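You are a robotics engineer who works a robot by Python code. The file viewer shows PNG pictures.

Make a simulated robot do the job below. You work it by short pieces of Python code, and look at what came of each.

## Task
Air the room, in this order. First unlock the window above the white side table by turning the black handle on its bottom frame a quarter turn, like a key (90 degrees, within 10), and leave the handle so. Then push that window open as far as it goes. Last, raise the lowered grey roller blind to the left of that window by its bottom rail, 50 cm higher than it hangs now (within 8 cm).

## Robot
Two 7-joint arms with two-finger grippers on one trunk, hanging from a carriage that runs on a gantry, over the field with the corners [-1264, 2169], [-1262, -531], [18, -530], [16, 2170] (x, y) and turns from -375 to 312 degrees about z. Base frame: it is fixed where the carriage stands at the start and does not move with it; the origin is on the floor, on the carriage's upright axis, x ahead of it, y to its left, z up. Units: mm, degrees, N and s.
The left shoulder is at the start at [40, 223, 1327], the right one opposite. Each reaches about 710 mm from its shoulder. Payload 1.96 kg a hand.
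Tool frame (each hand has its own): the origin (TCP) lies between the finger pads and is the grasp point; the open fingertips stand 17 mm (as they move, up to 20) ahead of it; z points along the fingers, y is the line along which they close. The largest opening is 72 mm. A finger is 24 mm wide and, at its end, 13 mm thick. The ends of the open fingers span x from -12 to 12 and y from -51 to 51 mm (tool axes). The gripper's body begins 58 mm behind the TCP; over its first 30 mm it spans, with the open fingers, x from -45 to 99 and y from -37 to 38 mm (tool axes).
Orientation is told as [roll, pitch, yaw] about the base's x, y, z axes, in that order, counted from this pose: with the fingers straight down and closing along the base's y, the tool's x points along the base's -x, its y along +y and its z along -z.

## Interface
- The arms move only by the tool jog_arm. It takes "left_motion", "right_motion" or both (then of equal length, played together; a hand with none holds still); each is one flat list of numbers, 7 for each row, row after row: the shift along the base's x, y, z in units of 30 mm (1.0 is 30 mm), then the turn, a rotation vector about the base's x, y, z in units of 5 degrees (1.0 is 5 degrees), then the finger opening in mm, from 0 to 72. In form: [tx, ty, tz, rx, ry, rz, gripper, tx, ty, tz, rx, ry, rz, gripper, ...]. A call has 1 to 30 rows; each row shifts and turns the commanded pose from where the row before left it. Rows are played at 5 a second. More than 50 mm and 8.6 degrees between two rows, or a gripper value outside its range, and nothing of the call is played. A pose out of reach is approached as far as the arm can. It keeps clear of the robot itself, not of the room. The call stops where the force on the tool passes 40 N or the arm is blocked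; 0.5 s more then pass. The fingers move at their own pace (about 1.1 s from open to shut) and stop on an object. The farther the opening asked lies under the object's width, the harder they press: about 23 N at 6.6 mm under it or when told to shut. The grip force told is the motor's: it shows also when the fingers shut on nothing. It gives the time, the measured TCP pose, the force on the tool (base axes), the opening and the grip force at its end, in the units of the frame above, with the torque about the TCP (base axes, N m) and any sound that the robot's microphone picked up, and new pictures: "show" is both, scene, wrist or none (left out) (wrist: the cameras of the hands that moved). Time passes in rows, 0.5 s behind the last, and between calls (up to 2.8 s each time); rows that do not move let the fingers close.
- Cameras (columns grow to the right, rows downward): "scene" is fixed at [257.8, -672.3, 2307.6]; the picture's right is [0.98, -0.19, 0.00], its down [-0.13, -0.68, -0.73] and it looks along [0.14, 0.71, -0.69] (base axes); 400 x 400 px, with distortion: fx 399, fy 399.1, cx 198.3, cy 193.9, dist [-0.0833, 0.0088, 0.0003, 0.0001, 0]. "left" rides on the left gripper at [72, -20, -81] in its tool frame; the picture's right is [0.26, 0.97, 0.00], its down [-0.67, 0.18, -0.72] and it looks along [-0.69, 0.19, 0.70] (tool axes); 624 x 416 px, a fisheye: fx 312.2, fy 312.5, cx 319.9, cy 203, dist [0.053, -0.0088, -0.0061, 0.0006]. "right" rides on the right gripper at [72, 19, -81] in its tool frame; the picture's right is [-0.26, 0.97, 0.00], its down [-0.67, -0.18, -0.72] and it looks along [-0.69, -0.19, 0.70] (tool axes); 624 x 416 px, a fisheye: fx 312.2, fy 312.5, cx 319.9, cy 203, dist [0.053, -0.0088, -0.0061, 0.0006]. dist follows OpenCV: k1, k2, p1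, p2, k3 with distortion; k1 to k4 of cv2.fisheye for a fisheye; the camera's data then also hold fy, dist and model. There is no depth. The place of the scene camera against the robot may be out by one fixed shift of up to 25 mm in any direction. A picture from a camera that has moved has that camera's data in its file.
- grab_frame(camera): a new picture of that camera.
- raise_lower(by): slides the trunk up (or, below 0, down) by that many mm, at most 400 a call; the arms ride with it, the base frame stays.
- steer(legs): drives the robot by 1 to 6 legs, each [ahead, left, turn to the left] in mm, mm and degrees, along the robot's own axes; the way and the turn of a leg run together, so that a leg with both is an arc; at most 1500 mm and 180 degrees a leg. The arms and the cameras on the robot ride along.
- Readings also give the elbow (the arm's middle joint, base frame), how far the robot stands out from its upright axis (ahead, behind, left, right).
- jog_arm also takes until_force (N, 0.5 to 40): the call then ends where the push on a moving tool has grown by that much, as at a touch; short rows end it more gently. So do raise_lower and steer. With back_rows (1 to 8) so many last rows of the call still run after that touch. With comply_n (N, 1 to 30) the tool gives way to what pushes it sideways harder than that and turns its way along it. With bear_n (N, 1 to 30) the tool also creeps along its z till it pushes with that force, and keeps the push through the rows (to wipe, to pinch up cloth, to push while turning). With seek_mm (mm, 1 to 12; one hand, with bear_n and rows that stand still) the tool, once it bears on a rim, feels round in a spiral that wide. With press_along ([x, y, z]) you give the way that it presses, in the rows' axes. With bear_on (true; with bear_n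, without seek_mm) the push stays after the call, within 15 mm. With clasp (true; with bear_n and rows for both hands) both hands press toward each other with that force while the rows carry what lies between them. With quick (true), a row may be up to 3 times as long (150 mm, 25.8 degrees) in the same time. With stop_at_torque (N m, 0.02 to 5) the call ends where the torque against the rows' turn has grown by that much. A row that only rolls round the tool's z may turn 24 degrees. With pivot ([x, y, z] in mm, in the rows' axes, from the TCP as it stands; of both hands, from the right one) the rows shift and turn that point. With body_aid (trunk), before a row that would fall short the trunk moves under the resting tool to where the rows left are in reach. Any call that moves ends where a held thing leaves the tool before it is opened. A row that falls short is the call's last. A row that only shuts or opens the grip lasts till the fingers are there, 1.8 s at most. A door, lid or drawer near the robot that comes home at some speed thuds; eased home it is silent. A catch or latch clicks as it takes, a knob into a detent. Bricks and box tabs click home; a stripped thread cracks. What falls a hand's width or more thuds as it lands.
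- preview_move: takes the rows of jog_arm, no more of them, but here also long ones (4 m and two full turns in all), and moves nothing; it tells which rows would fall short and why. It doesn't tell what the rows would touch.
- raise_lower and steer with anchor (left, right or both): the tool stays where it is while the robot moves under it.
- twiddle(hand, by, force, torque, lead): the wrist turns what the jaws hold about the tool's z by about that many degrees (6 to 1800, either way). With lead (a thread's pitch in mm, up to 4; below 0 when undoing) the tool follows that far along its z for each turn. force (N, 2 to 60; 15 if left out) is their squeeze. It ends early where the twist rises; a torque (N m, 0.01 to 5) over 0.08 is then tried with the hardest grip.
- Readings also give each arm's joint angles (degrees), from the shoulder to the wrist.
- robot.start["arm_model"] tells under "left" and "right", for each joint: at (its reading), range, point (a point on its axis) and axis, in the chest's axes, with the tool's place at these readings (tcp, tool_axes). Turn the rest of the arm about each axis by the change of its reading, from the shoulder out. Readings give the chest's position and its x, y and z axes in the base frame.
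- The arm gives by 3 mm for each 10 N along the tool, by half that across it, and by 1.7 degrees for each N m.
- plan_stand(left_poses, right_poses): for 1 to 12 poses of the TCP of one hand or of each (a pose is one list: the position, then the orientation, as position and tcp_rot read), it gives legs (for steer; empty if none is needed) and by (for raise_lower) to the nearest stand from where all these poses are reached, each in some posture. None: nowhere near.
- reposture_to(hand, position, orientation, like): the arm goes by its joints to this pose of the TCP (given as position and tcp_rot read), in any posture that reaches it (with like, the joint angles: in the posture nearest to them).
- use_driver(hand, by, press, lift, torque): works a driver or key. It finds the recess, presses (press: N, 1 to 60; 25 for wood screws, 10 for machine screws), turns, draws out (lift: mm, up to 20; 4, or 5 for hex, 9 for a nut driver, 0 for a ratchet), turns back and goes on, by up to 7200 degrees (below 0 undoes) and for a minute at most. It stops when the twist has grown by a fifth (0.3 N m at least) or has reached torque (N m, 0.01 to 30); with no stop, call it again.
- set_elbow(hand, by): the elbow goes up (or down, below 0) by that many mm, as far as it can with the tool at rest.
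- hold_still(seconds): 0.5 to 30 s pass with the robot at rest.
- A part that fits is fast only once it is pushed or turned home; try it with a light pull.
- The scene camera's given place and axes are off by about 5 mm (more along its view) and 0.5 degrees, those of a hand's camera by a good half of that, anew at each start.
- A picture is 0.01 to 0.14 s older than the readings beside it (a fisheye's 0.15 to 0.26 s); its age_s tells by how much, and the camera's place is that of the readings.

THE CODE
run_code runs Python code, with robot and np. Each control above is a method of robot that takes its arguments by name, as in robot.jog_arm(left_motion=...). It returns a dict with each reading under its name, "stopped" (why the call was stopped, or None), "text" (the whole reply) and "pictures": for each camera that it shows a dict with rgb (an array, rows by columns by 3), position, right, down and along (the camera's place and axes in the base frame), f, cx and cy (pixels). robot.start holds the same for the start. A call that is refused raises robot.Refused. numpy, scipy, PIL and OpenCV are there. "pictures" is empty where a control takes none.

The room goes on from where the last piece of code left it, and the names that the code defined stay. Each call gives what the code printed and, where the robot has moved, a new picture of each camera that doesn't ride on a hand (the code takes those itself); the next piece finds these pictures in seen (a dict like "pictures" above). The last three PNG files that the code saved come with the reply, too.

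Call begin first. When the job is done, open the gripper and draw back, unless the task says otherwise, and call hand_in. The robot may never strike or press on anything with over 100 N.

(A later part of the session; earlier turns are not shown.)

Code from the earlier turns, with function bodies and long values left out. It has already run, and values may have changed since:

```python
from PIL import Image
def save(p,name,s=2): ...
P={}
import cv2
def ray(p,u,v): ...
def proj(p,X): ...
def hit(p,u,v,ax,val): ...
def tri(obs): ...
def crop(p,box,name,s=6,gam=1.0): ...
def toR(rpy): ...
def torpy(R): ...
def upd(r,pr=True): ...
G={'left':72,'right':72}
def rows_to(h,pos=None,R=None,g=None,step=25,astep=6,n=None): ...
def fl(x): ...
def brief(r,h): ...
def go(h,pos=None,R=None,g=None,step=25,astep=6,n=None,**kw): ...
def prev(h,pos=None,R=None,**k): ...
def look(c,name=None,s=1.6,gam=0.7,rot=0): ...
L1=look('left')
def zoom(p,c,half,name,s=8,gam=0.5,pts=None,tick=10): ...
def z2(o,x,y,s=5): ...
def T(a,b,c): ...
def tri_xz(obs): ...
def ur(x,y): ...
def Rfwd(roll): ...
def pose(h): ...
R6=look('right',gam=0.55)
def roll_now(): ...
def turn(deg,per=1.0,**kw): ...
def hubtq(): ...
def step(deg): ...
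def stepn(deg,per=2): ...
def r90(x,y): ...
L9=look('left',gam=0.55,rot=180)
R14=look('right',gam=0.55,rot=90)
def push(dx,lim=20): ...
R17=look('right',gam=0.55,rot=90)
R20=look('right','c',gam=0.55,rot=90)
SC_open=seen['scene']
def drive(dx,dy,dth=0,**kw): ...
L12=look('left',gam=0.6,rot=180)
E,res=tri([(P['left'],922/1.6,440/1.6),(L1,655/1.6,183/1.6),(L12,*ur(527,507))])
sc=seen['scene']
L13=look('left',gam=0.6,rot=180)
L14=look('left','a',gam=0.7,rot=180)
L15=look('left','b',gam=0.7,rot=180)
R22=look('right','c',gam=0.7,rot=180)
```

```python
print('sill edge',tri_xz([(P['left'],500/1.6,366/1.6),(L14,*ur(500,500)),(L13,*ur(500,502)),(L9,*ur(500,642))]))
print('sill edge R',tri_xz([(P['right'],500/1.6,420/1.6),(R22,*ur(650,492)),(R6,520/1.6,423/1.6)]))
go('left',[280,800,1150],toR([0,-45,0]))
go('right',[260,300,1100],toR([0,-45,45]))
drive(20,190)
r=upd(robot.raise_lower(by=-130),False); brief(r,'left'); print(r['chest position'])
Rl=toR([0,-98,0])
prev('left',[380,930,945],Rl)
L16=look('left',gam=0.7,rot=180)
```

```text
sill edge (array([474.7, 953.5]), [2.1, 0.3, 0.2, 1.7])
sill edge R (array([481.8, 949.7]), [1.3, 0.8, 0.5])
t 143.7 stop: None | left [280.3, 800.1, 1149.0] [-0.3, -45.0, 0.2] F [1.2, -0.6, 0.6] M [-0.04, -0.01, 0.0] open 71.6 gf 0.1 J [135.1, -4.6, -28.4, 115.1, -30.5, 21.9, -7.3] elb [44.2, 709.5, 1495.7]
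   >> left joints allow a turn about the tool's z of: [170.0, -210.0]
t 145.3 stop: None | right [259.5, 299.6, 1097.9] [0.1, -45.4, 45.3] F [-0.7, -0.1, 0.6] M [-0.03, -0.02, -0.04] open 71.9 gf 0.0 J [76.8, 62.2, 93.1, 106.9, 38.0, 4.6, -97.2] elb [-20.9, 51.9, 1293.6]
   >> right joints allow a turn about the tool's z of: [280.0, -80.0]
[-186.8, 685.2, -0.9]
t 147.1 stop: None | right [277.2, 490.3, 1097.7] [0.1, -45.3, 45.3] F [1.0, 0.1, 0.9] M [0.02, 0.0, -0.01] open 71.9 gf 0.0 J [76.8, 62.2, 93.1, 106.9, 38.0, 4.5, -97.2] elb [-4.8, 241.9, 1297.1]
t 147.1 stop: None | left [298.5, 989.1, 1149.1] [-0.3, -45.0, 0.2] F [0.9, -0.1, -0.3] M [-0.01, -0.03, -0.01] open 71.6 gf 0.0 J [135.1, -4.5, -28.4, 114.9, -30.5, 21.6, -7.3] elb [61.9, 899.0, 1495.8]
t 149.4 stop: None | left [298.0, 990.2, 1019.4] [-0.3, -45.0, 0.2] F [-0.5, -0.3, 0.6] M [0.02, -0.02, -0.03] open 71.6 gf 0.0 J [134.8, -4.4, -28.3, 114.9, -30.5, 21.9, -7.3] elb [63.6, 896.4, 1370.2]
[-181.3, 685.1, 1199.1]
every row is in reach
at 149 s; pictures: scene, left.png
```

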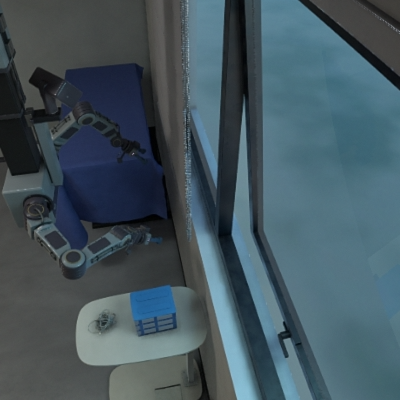

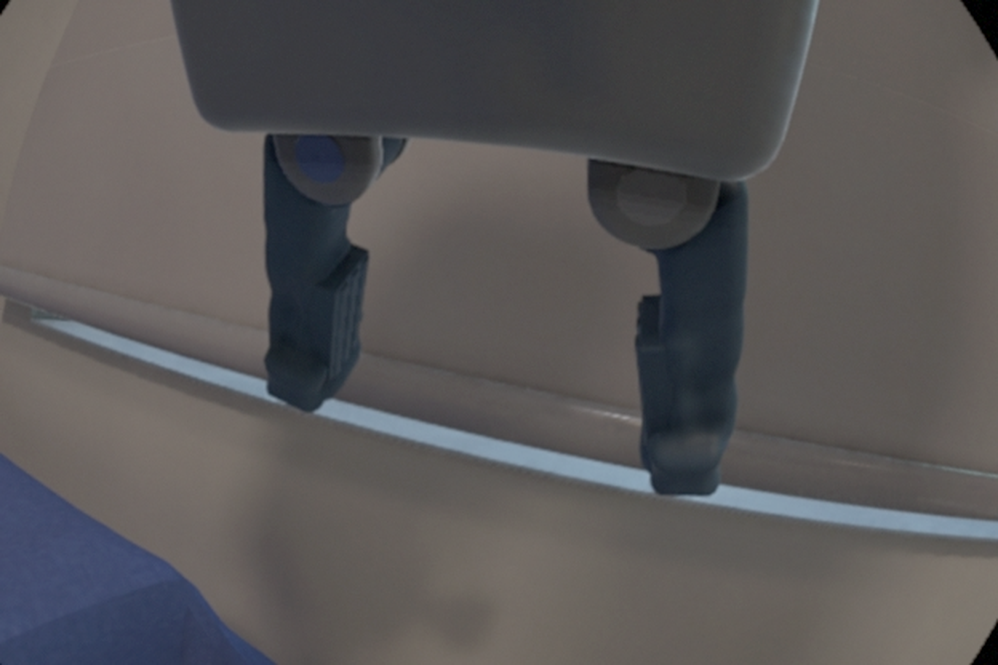

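```python
print('drape',tri([(L12,*ur(187,478)),(sc,163,172)]),tri([(L12,*ur(185,655)),(sc,167,215)]))
go('left',[330,900,1010],toR([0,-70,0]))
go('left',[390,900,945],Rl,g=60)
go('right',[400,690,960],toR([0,-45,75]))
L17=look('left',gam=0.7,rot=180); R23=look('right',gam=0.7,rot=180)
```

```text
drape (array([ 386.6, 1080.7,  818.9]), [4.4, 4.4]) (array([ 393.1, 1103.3,  419.7]), [15.0, 15.0])
t 150.9 stop: None | left [332.2, 900.2, 1010.5] [0.1, -70.0, 0.1] F [0.3, -0.2, -0.1] M [0.02, -0.04, -0.02] open 71.6 gf 0.1 J [126.7, -7.7, -2.8, 115.3, 5.0, 58.0, 12.5] elb [82.9, 869.8, 1329.4]
   >> left joints allow a turn about the tool's z of: [200.0, -310.0]
t 152.5 stop: None | left [388.7, 900.1, 943.8] [-179.1, -82.3, 178.8] F [-0.2, -0.2, 0.1] M [-0.02, 0.03, 0.01] open 60.1 gf 0.0 J [91.6, -1.2, 2.1, 77.2, 13.2, 83.3, 10.9] elb [121.8, 895.1, 1175.8]
   >> left joints allow a turn about the tool's z of: [250.0, -320.0]
t 155.1 stop: None | right [399.2, 688.4, 960.5] [0.3, -45.3, 74.1] F [-6.2, -5.5, -2.8] M [0.2, -0.03, -0.34] open 71.0 gf 0.1 J [83.1, -8.5, 52.8, 12.7, 15.2, -54.7, -93.9] elb [107.7, 517.2, 1150.0]
   >> right joints allow a turn about the tool's z of: [260.0, -110.0]
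at 155 s; pictures: scene, left.png, right.png
```

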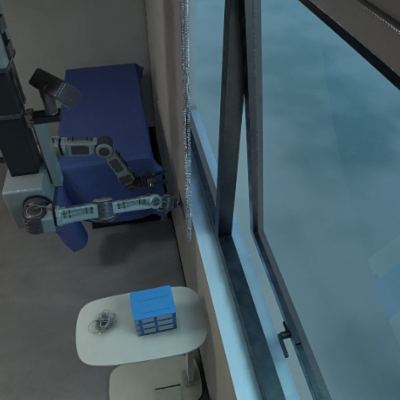

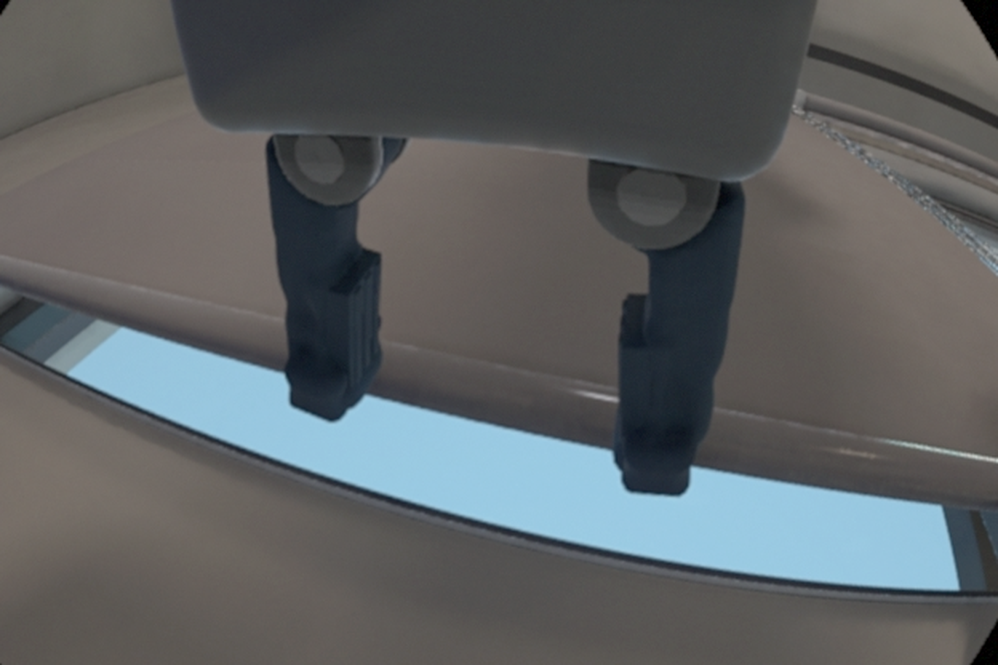

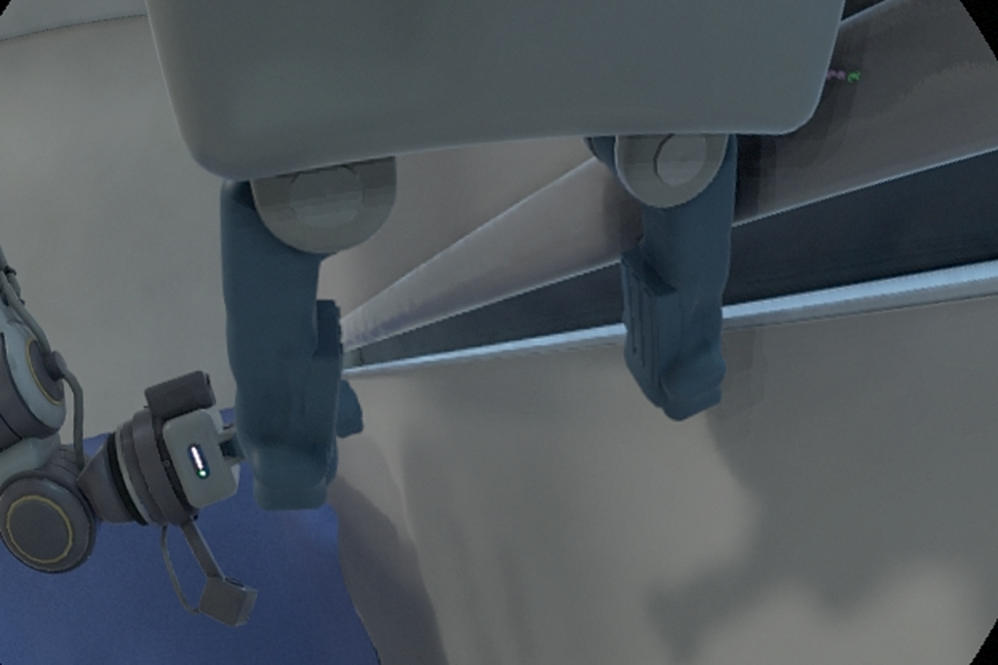

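```python
go('right',[345,660,975],toR([0,-45,58]),step=10,astep=3)
R24=look('right',gam=0.7,rot=180);L18=look('left',gam=0.7,rot=180)
print('top',tri_xz([(L14,*ur(500,415)),(L15,*ur(500,480)),(L17,*ur(500,365))]))
print('bot',tri_xz([(L14,*ur(500,478)),(L16,*ur(500,440)),(L17,*ur(500,424))]))
print('sill',tri_xz([(L14,*ur(500,500)),(L15,*ur(500,500)),(L17,*ur(500,538))][::2]))
```

```text
t 157.0 stop: None | right [344.7, 659.9, 975.4] [-0.6, -44.9, 58.9] F [-0.8, -0.1, 0.4] M [-0.01, 0.01, 0.04] open 71.4 gf 0.0 J [76.0, 23.3, 103.2, 73.1, 49.4, 3.3, -107.8] elb [97.5, 380.7, 1141.6]
   >> right joints allow a turn about the tool's z of: [300.0, -150.0]
top (array([ 437.4, 1004.1]), [0.7, 0.6, 0.4])
bot (array([437.7, 975.3]), [0.1, 0.1, 0.0])
sill (array([472.6, 953.8]), [0.0, 0.0])
at 157 s; pictures: scene, right.png, left.png
```

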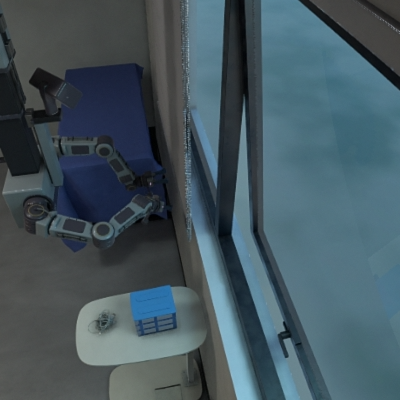

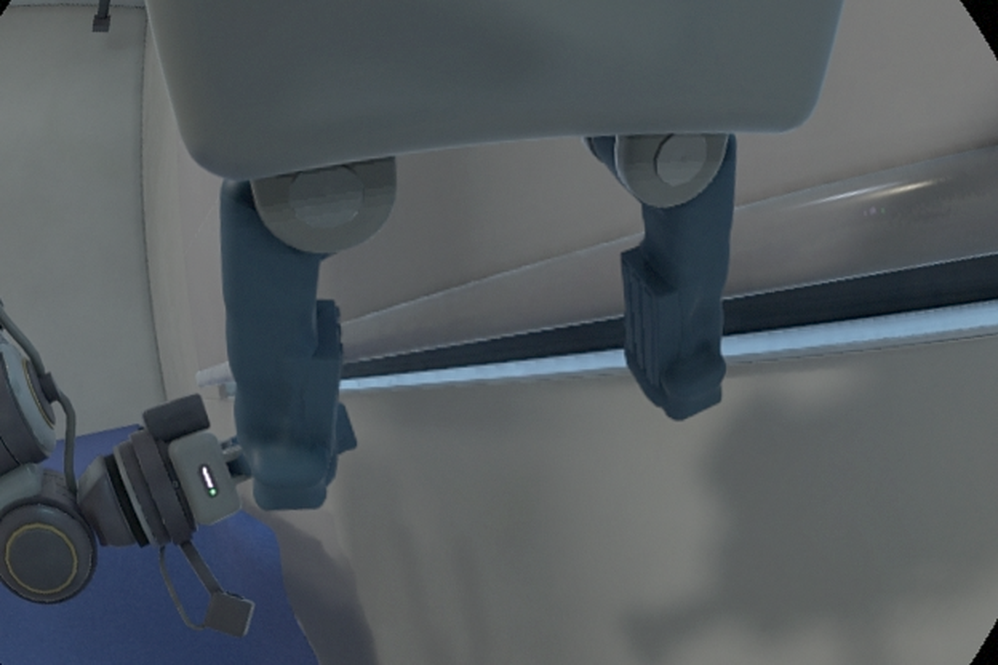

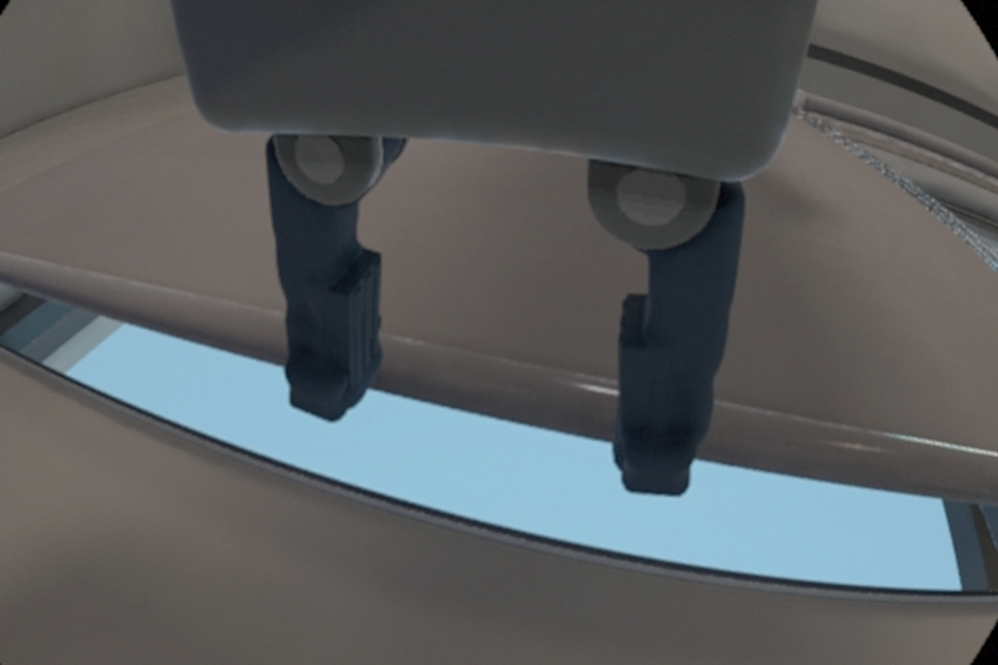

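```python
go('right',[320,620,1000],toR([0,-45,50]),step=15,astep=3)
go('left',[443,900,947],Rl,step=5,until_force=3)
go('left',[443,900,975],Rl,step=2,until_force=2.5)
R25=look('right',gam=0.7,rot=180);L19=look('left',gam=0.7,rot=180)
```

```text
t 158.2 stop: None | right [321.3, 621.1, 1000.4] [-0.1, -45.1, 50.2] F [-0.6, 0.2, 0.7] M [-0.03, 0.03, -0.03] open 71.4 gf 0.1 J [74.2, 34.3, 108.5, 90.8, 53.4, 12.2, -96.1] elb [79.7, 334.7, 1140.4]
   >> right joints allow a turn about the tool's z of: [280.0, -150.0]
t 160.9 stop: None | left [442.4, 902.1, 948.1] [177.1, -82.1, -177.3] F [-0.2, 0.0, 0.0] M [0.03, 0.03, 0.03] open 60.1 gf 0.0 J [86.2, -2.7, -2.0, 58.5, 10.1, 69.9, 10.4] elb [119.2, 890.3, 1151.9]
   >> left joints allow a turn about the tool's z of: [320.0, -320.0]
t 164.2 stop: stopped in row 14 (left hand): the force on the tool changed by as much as was asked; the commanded pose now lies on the row's line, as far along as the tool got | left [441.9, 898.5, 968.8] [-179.0, -81.7, 178.7] F [-0.7, 0.7, 0.1] M [-0.02, 0.04, -0.01] open 60.1 gf 0.0 J [91.2, -2.8, -1.0, 64.3, 10.5, 71.1, 10.8] elb [122.1, 892.7, 1174.9]
   >> left joints allow a turn about the tool's z of: [250.0, -320.0]
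   >> stopped in row 14 (left hand): the force on the tool changed by as much as was asked; the commanded pose now lies on the row's line, as far along as the tool got
at 164 s; pictures: scene, right.png, left.png
```

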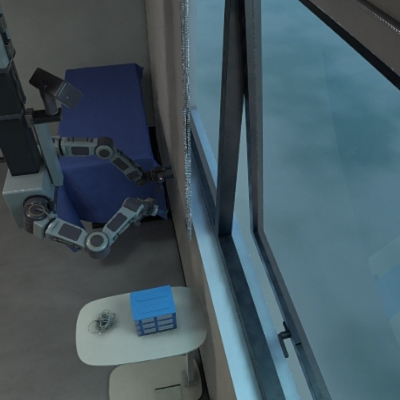

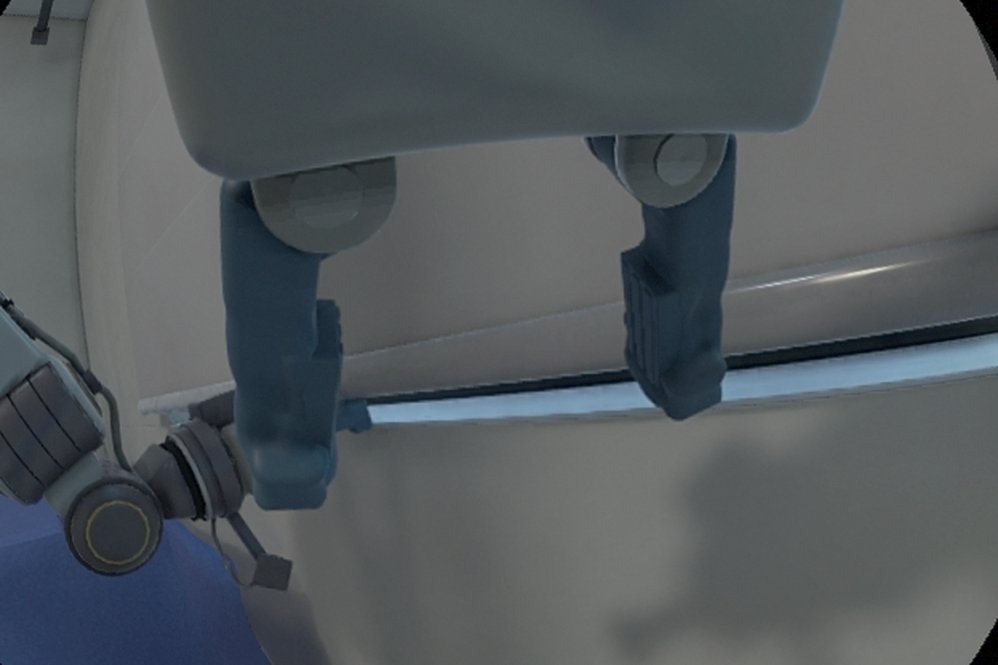

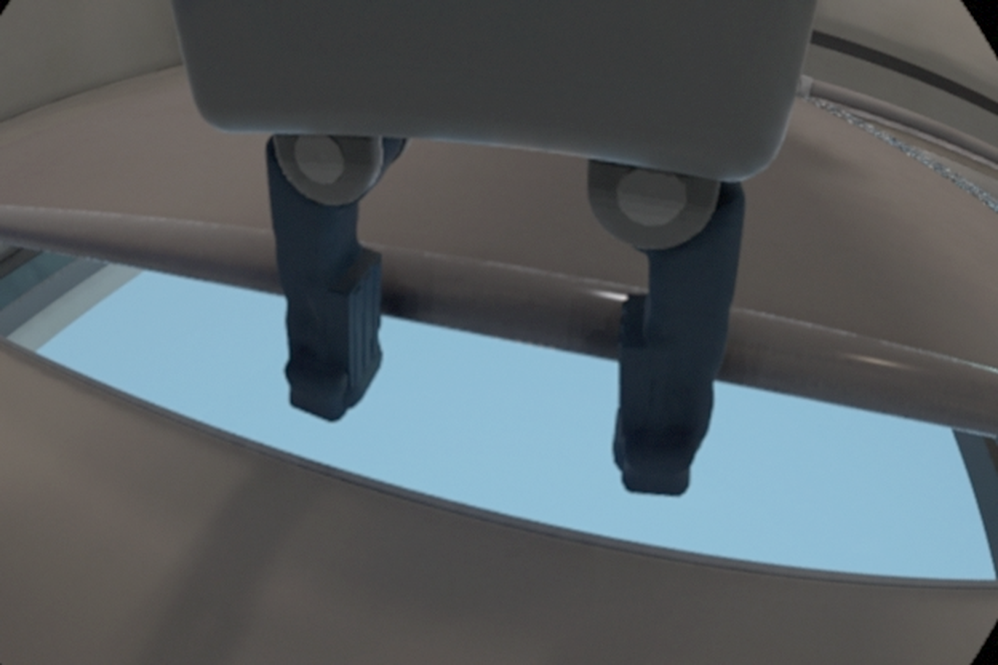

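```python
ZC=968.8
def lift(dz,per=5,**kw):
    n=int(np.ceil(abs(dz)/per))
    r=robot.jog_arm(left_motion=fl([0,0,dz/n/30,0,0,0,G['left']]*n+[0,0,0,0,0,0,G['left']]*2),**kw); upd(r,False); brief(r,'left'); return r
r=lift(20,3,until_force=20)
if not r['stopped']: r=lift(30,5,until_force=15)
R26=look('right',gam=0.7,rot=180);L20=look('left',gam=0.7,rot=180)
```

```text
t 166.2 stop: None | left [441.4, 898.2, 989.9] [-180.0, -81.9, 179.7] F [0.8, 0.0, -3.4] M [0.09, 0.01, 0.03] open 60.1 gf 0.1 J [95.7, -2.9, -0.8, 69.0, 10.9, 71.2, 10.9] elb [124.5, 892.3, 1194.7]
   >> left joints allow a turn about the tool's z of: [240.0, -320.0]
t 168.0 stop: None | left [441.0, 897.5, 1018.3] [-179.9, -81.8, 179.8] F [1.7, 3.0, -3.6] M [0.06, 0.07, 0.05] open 59.1 gf 0.0 J [102.0, -3.1, -0.4, 75.0, 11.2, 70.8, 11.2] elb [123.3, 888.9, 1223.2]
   >> left joints allow a turn about the tool's z of: [240.0, -320.0]
at 168 s; pictures: scene, right.png, left.png
```

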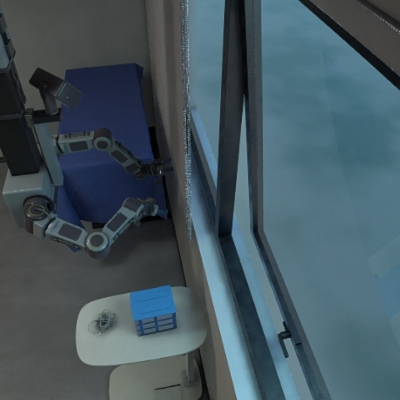

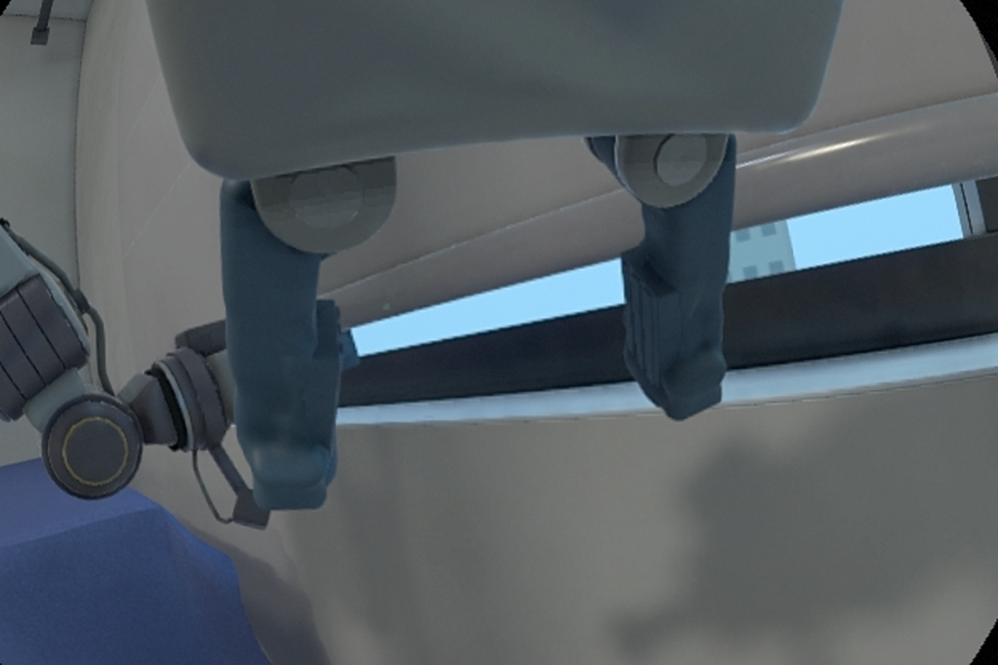

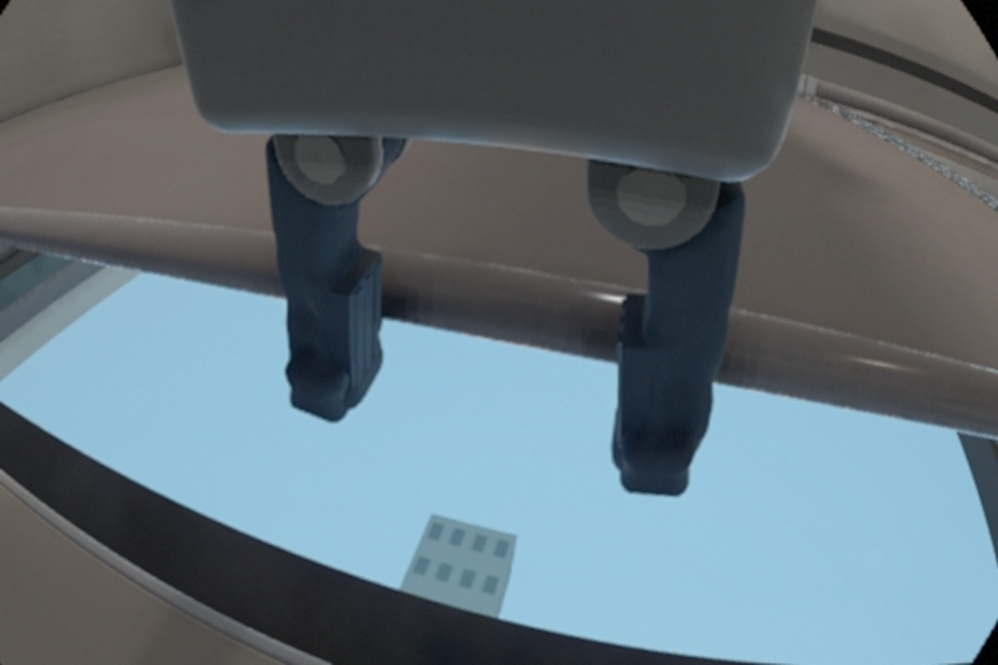

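```python
r=lift(140,5,until_force=12)
L21=look('left','a',gam=0.7,rot=180)
if not r['stopped']:
    r=upd(robot.raise_lower(by=150,until_force=12),False); brief(r,'left')
L22=look('left','b',gam=0.7,rot=180)
```

```text
t 174.2 stop: None | left [443.2, 898.0, 1158.8] [-180.0, -81.8, 179.9] F [3.2, 0.1, -3.0] M [0.11, 0.06, 0.09] open 59.5 gf 0.0 J [127.6, -5.4, -2.6, 90.5, 8.3, 60.5, 12.1] elb [83.4, 879.2, 1333.3]
   >> left joints allow a turn about the tool's z of: [220.0, -320.0]
t 184.2 stop: None | left [443.1, 897.7, 1308.6] [-179.9, -81.8, 179.9] F [4.2, 0.3, -3.5] M [0.06, 0.05, 0.13] open 59.8 gf 0.2 J [127.8, -5.5, -2.7, 90.5, 8.4, 60.4, 12.3] elb [80.1, 881.7, 1481.8]
at 184 s; pictures: scene, a.png, b.png
```

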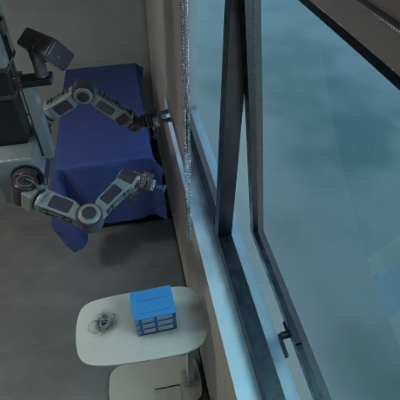

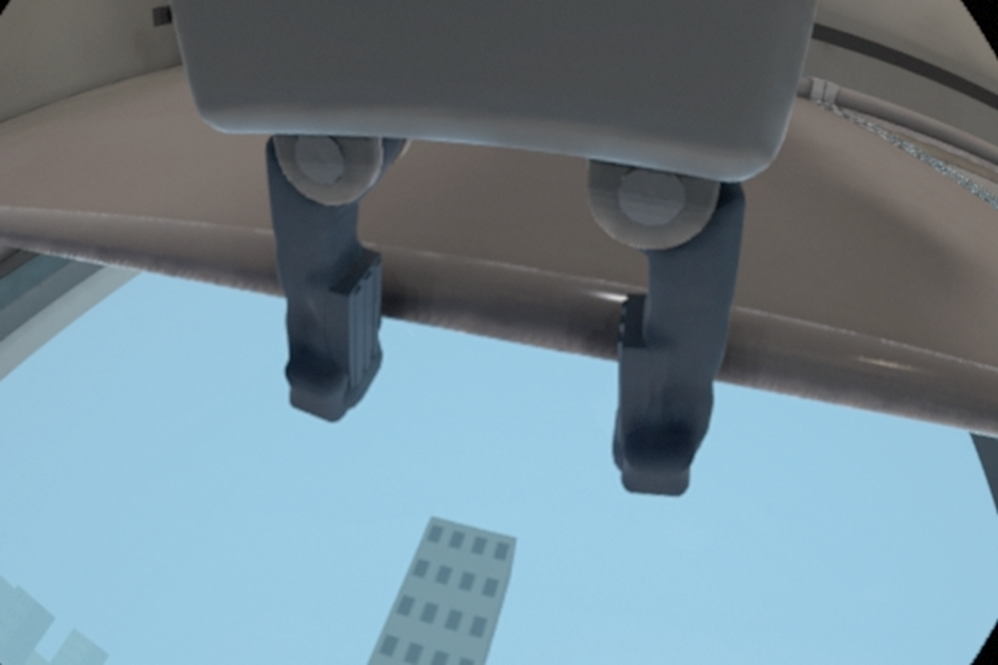

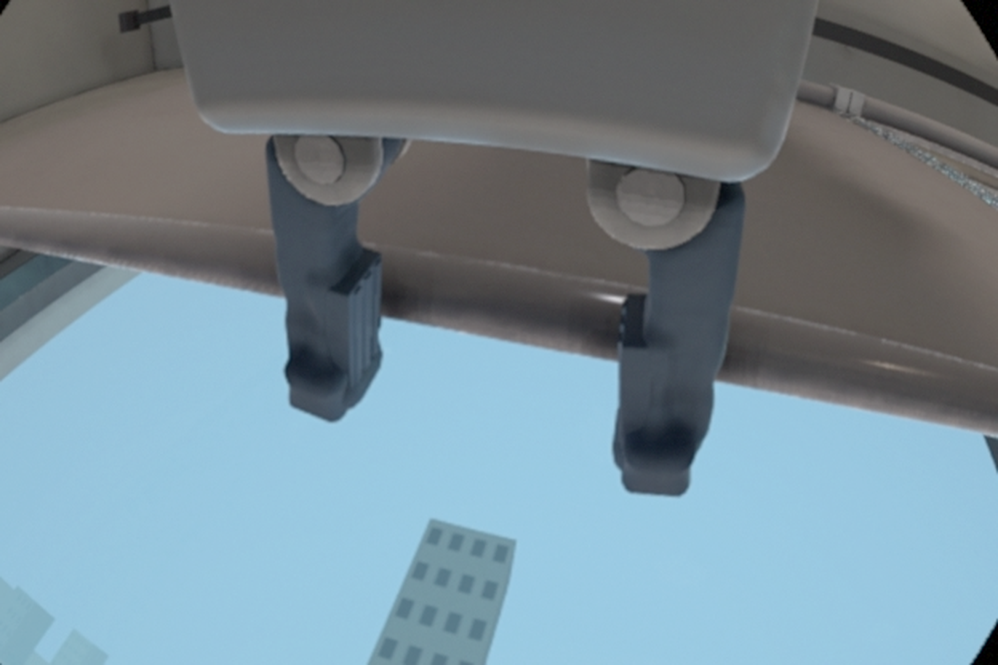

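```python
r=upd(robot.raise_lower(by=156,until_force=12),False); brief(r,'left')
p,R=pose('left')
go('left',p+[0,0,-25],step=4)
L23=look('left','a',gam=0.7,rot=180)
r=upd(robot.hold_still(seconds=5),False); brief(r,'left')
L24=look('left','b',gam=0.7,rot=180)
```

```text
t 194.4 stop: None | left [443.7, 898.4, 1465.8] [-179.9, -81.8, 179.8] F [4.1, -0.6, -3.1] M [0.11, 0.05, 0.12] open 59.8 gf 0.3 J [127.8, -5.4, -2.6, 90.5, 8.2, 60.4, 12.0] elb [82.2, 879.6, 1637.7]
t 196.4 stop: None | left [442.4, 898.6, 1439.7] [-178.6, -81.7, 178.4] F [-0.8, 0.7, 0.3] M [-0.03, 0.02, 0.02] open 59.8 gf 0.0 J [123.6, -4.8, -2.0, 89.0, 8.9, 63.2, 11.9] elb [92.8, 882.3, 1620.1]
   >> left joints allow a turn about the tool's z of: [220.0, -320.0]
t 201.4 stop: None | left [442.5, 898.6, 1439.9] [-178.7, -81.7, 178.5] F [-0.7, 0.3, 0.7] M [0.03, 0.02, 0.04] open 59.8 gf 0.1 J [123.6, -4.8, -2.0, 89.0, 8.9, 63.2, 11.9] elb [92.8, 882.3, 1620.1]
at 201 s; pictures: scene, a.png, b.png
```

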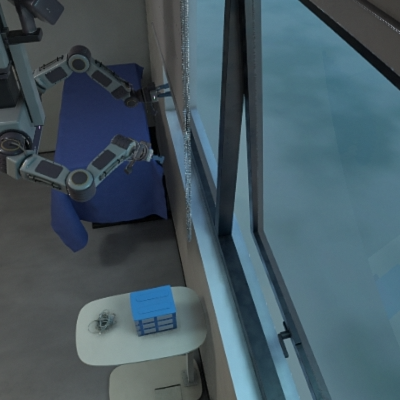

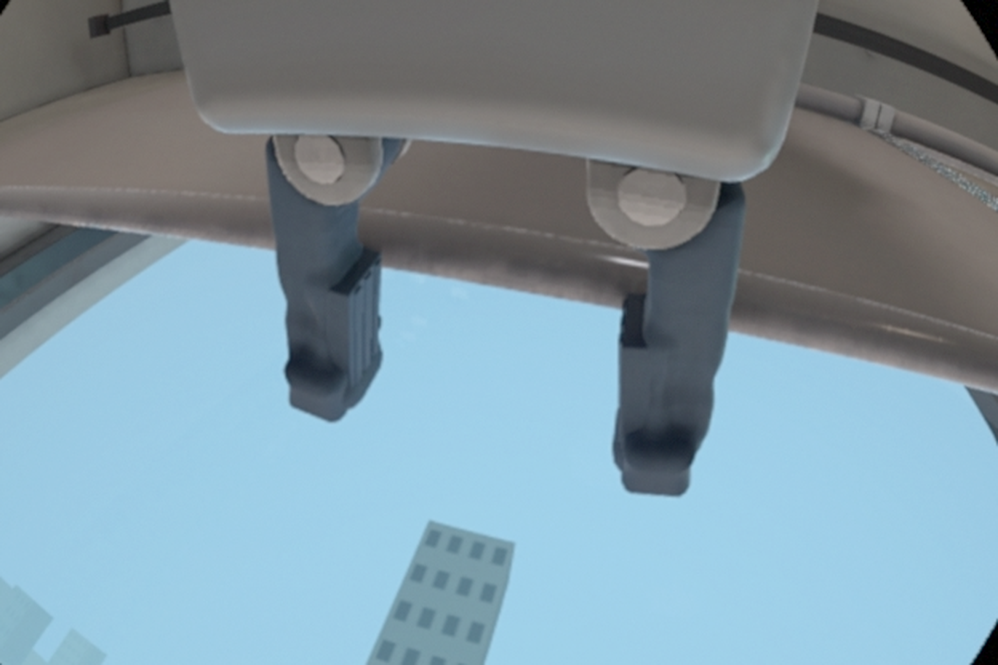

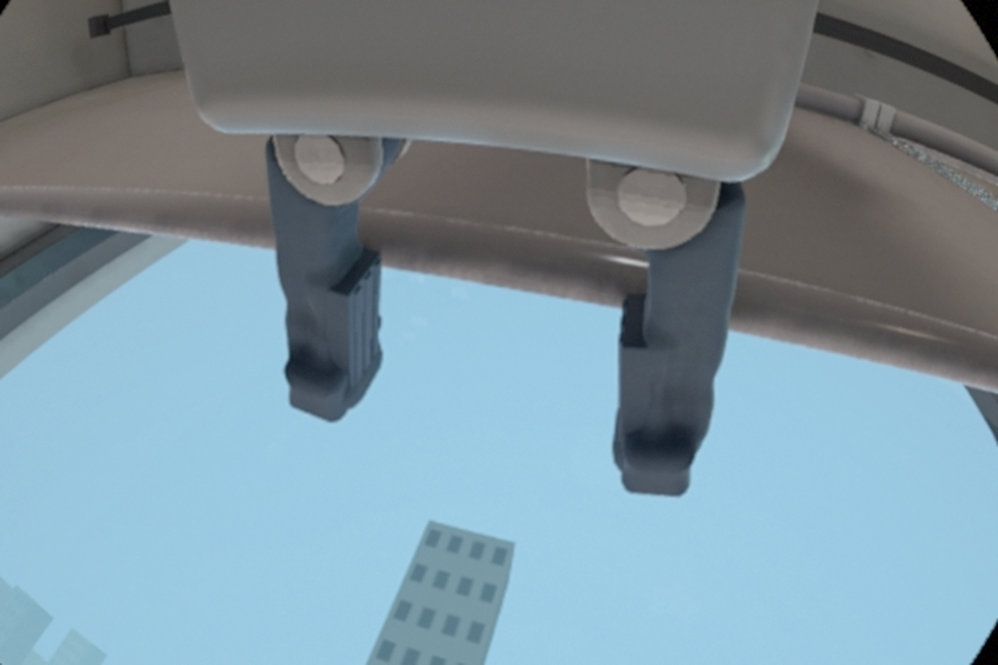

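```python
drive(-200,0)
G['left']=72
go('left',[200,900,1480],toR([0,-50,0]),g=72)
L25=look('left','a',gam=0.7,rot=180)
drive(0,-420)
r=upd(robot.raise_lower(by=-180),False)
go('right',[300,-80,1090],toR([0,-45,0]),g=72)
R27=look('right','b',gam=0.55,rot=180)
zoom(R27,proj(R27,[650,-110,1055])[0],60,'c.png',s=7,pts=[[685,-147,1088],[685,-37,1088]])
print(np.abs(cv2.GaussianBlur(SC_open['rgb'][200:400,250:330].astype(float),(5,5),0)-cv2.GaussianBlur(seen['scene']['rgb'][200:400,250:330].astype(float),(5,5),0)).max())
```

```text
[-382.9, 688.2, -1.2]
t 203.2 stop: None | right [119.4, 617.4, 1305.6] [0.1, -45.0, 49.8] F [0.6, 0.3, 0.8] M [0.02, -0.04, 0.0] open 71.4 gf 0.2 J [74.5, 34.3, 108.6, 90.7, 53.7, 11.9, -95.9] elb [-123.4, 332.9, 1448.7]
t 203.2 stop: None | left [242.1, 896.2, 1439.7] [-178.7, -81.7, 178.2] F [-0.6, -0.2, 0.4] M [0.01, 0.0, 0.02] open 59.8 gf 0.0 J [123.6, -4.8, -2.0, 89.0, 8.9, 63.2, 11.9] elb [-108.2, 883.6, 1620.2]
t 206.3 stop: None | left [201.2, 899.2, 1479.3] [0.1, -50.1, -0.2] F [-0.4, 0.1, 0.2] M [-0.02, 0.02, -0.03] open 72.0 gf 0.0 J [148.1, -6.7, -8.3, 89.7, -8.6, -8.3, 7.2] elb [-179.8, 878.7, 1707.6]
   >> left joints allow a turn about the tool's z of: [80.0, -210.0]
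[-383.8, 255.6, -1.1]
t 209.0 stop: None | right [115.9, 186.1, 1306.4] [0.1, -45.0, 49.7] F [0.1, -0.5, 0.2] M [0.0, -0.01, -0.01] open 71.4 gf 0.0 J [74.5, 34.3, 108.6, 90.7, 53.7, 11.9, -95.9] elb [-127.3, -96.0, 1449.1]
t 209.0 stop: None | left [200.4, 468.1, 1479.9] [0.1, -50.0, -0.5] F [0.6, -0.2, -0.3] M [-0.02, 0.01, 0.02] open 72.0 gf 0.1 J [148.1, -6.7, -8.3, 89.7, -8.6, -8.3, 7.2] elb [-180.2, 447.5, 1705.9]
t 215.2 stop: None | right [287.1, -63.4, 1091.2] [-0.1, -45.1, 3.4] F [0.2, 0.1, 0.5] M [-0.03, -0.01, 0.01] open 71.4 gf 0.0 J [85.8, 12.5, 42.9, 12.7, 18.6, -26.9, -52.1] elb [-94.2, -13.2, 1270.1]
   >> right hand out of reach, approached as far as the arm can: row 13 (row 13: the arm is stretched; short by 22.0 mm and 3.0 degrees)
   >> right joints allow a turn about the tool's z of: [220.0, -170.0]
c.png origin 255 117 scale 7
57.8203125
at 215 s; pictures: scene, a.png, b.png, c.png
```

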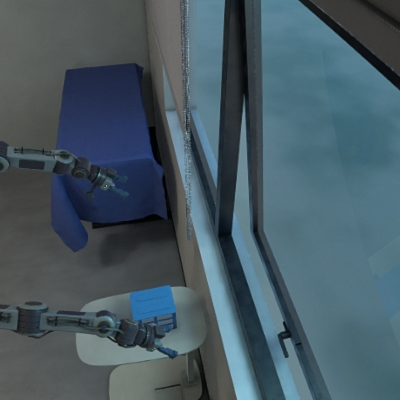

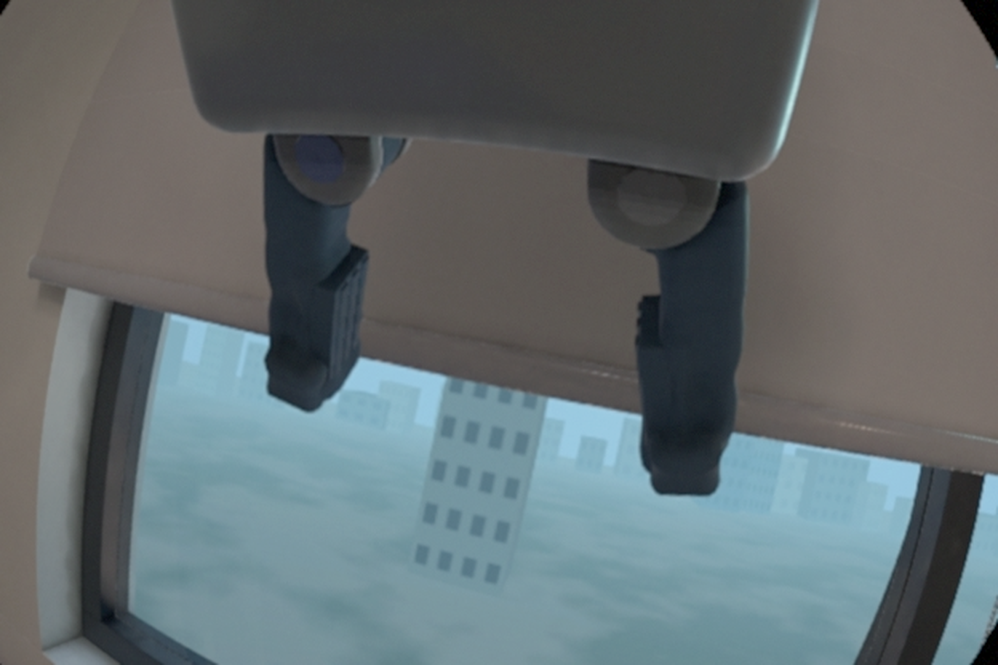

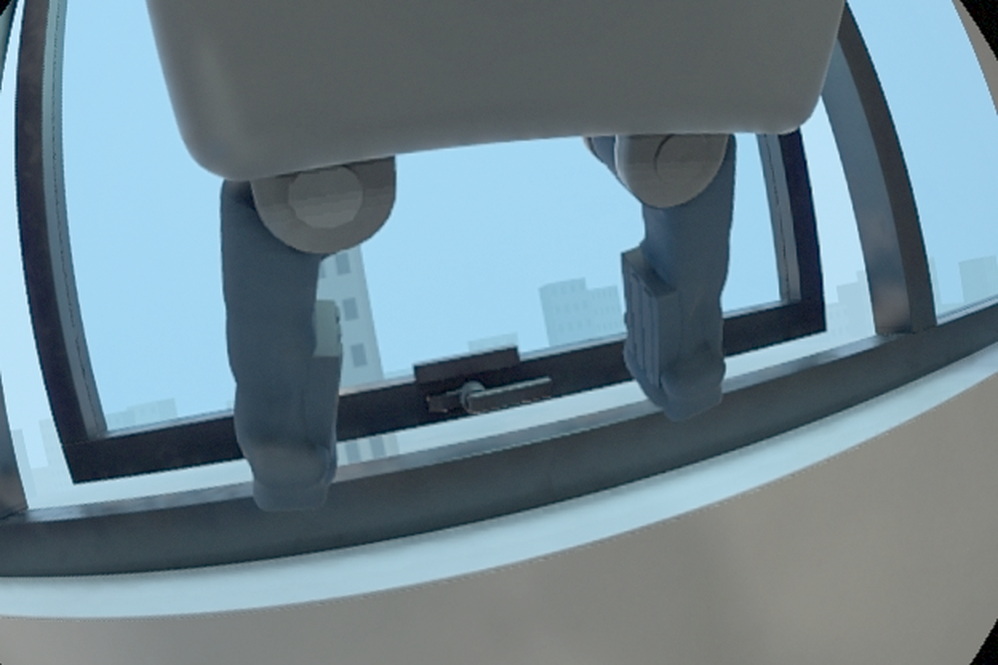

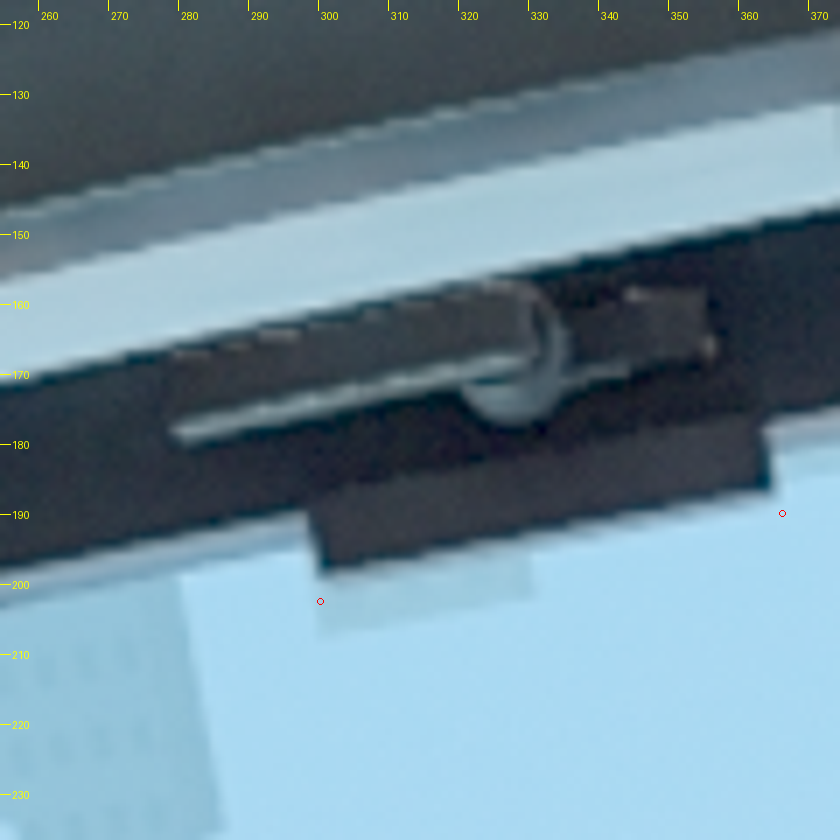

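```python
print('rail underside now',tri_xz([(L25,*ur(500,387)),(L24,*ur(500,285))]),'before',hit(L14,*ur(500,478),0,438))
a=hit(R27,*z2((255,117),178,433,7),0,650); b=hit(R27,*z2((255,117),520,360,7),0,650); print('handle deg',np.degrees(np.arctan2(b[1]-a[1],a[2]-b[2])))
def r90p(x,y): return (624-y/1.6-.5, x/1.6-.5)
print('pad corner at stop',hit(R17,*r90p(166,480),1,-39),'after',hit(R20,*r90p(55,492),1,-39),'shut',hit(R14,*r90p(188,474),1,-39))
go('right',[120,0,1130],toR([0,-45,0]))
r=upd(robot.hold_still(seconds=5),False); brief(r,'left'); brief(r,'right')
s2=robot.grab_frame(camera='scene')['pictures']['scene']
Image.fromarray(np.hstack([SC_open['rgb'][280:400,230:350],s2['rgb'][280:400,230:350]])).resize((1200,600),Image.BICUBIC).save('a.png')
Image.fromarray(np.hstack([P['scene']['rgb'],s2['rgb']])).resize((1400,700),Image.BICUBIC).save('b.png')
```

```text
rail underside now (array([ 443.3, 1474.9]), [0.0, 0.0]) before [438.  853.5 975.3]
handle deg 89.50876662605911
pad corner at stop [ 701.5  -39.  1078.6] after [ 710.1  -39.  1078.3] shut [ 559.3  -39.  1079. ]
t 217.6 stop: None | right [122.0, 0.9, 1130.8] [0.0, -45.1, 0.0] F [0.3, -0.8, 0.2] M [-0.02, -0.02, 0.02] open 71.4 gf 0.0 J [98.9, 53.0, 77.6, 105.3, 52.3, 30.0, -47.0] elb [-177.9, -165.0, 1332.4]
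   >> right joints allow a turn about the tool's z of: [230.0, -180.0]
t 222.6 stop: None | left [199.6, 466.6, 1299.9] [0.2, -50.0, -0.6] F [-0.9, -0.2, 0.7] M [-0.02, 0.01, -0.02] open 72.0 gf 0.0 J [148.9, -6.5, -8.3, 88.9, -8.6, -9.9, 7.2] elb [-182.3, 448.5, 1519.6]
t 222.6 stop: None | right [121.2, 0.3, 1130.1] [0.0, -45.1, 0.0] F [-0.8, -0.9, 0.2] M [-0.01, 0.01, 0.01] open 71.4 gf 0.1 J [98.9, 52.9, 77.5, 105.4, 52.4, 29.9, -46.7] elb [-175.4, -164.0, 1331.8]
at 223 s; pictures: scene, a.png, b.png
```

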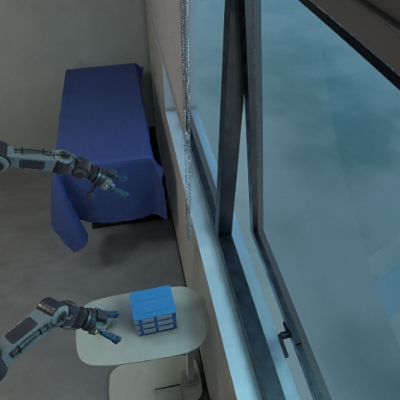

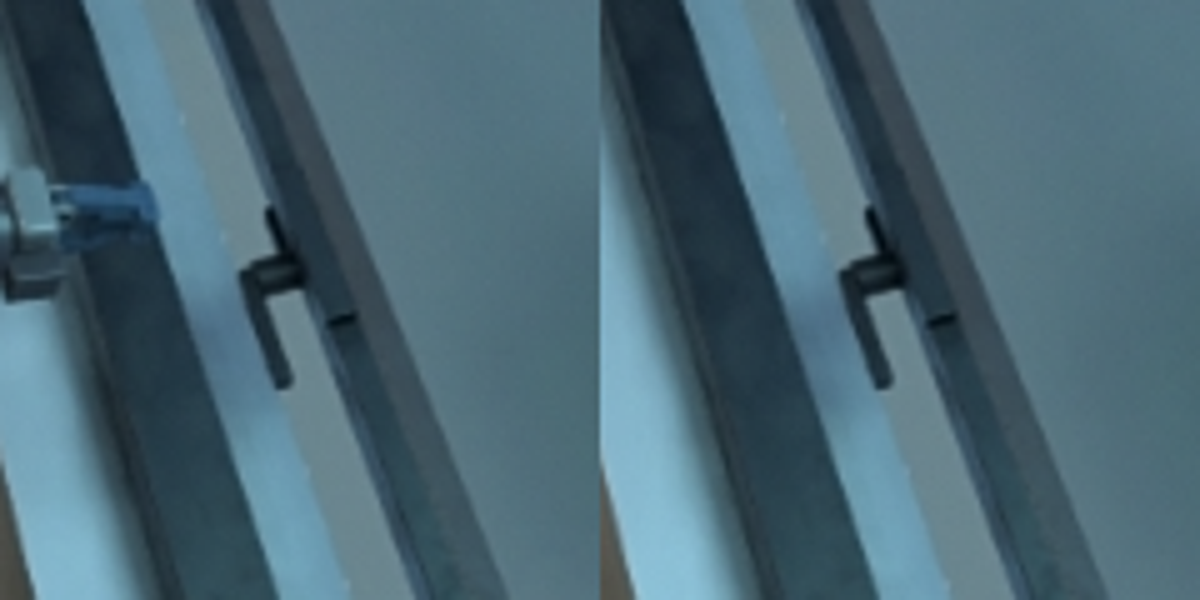

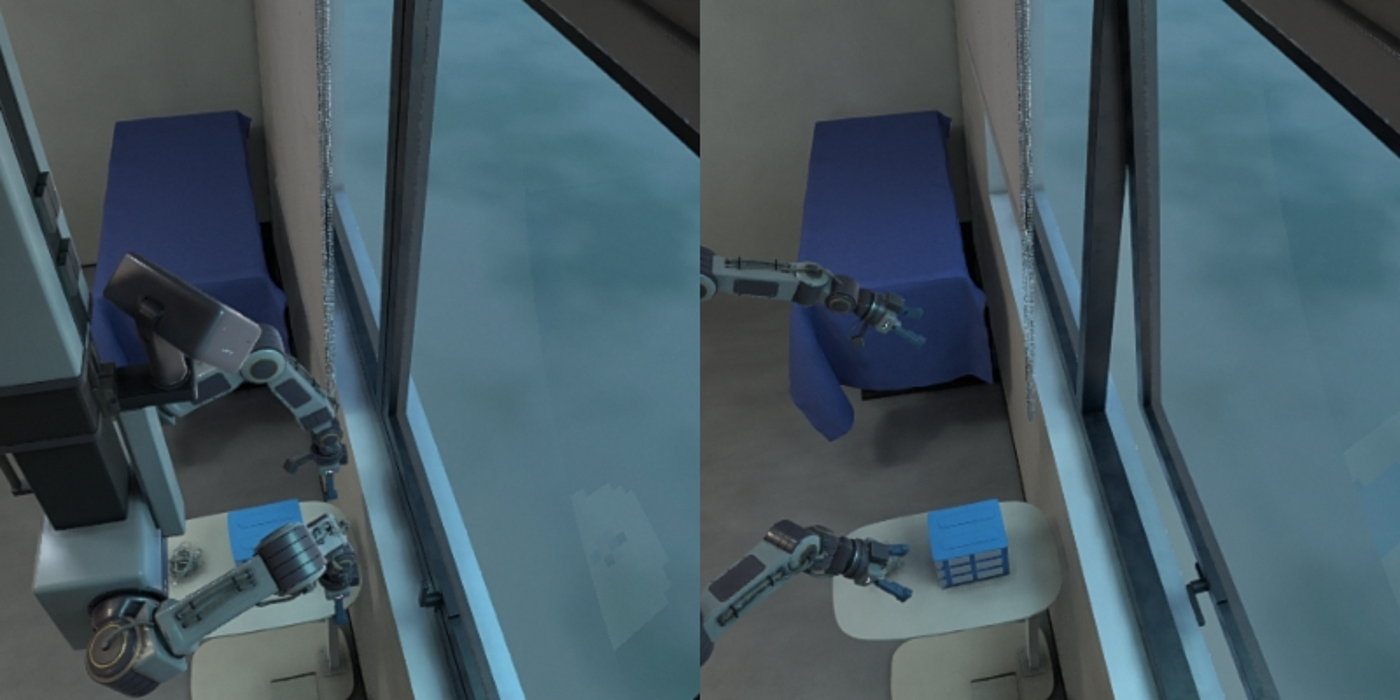

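Request:
hand_in()

```text
Handed in.
```

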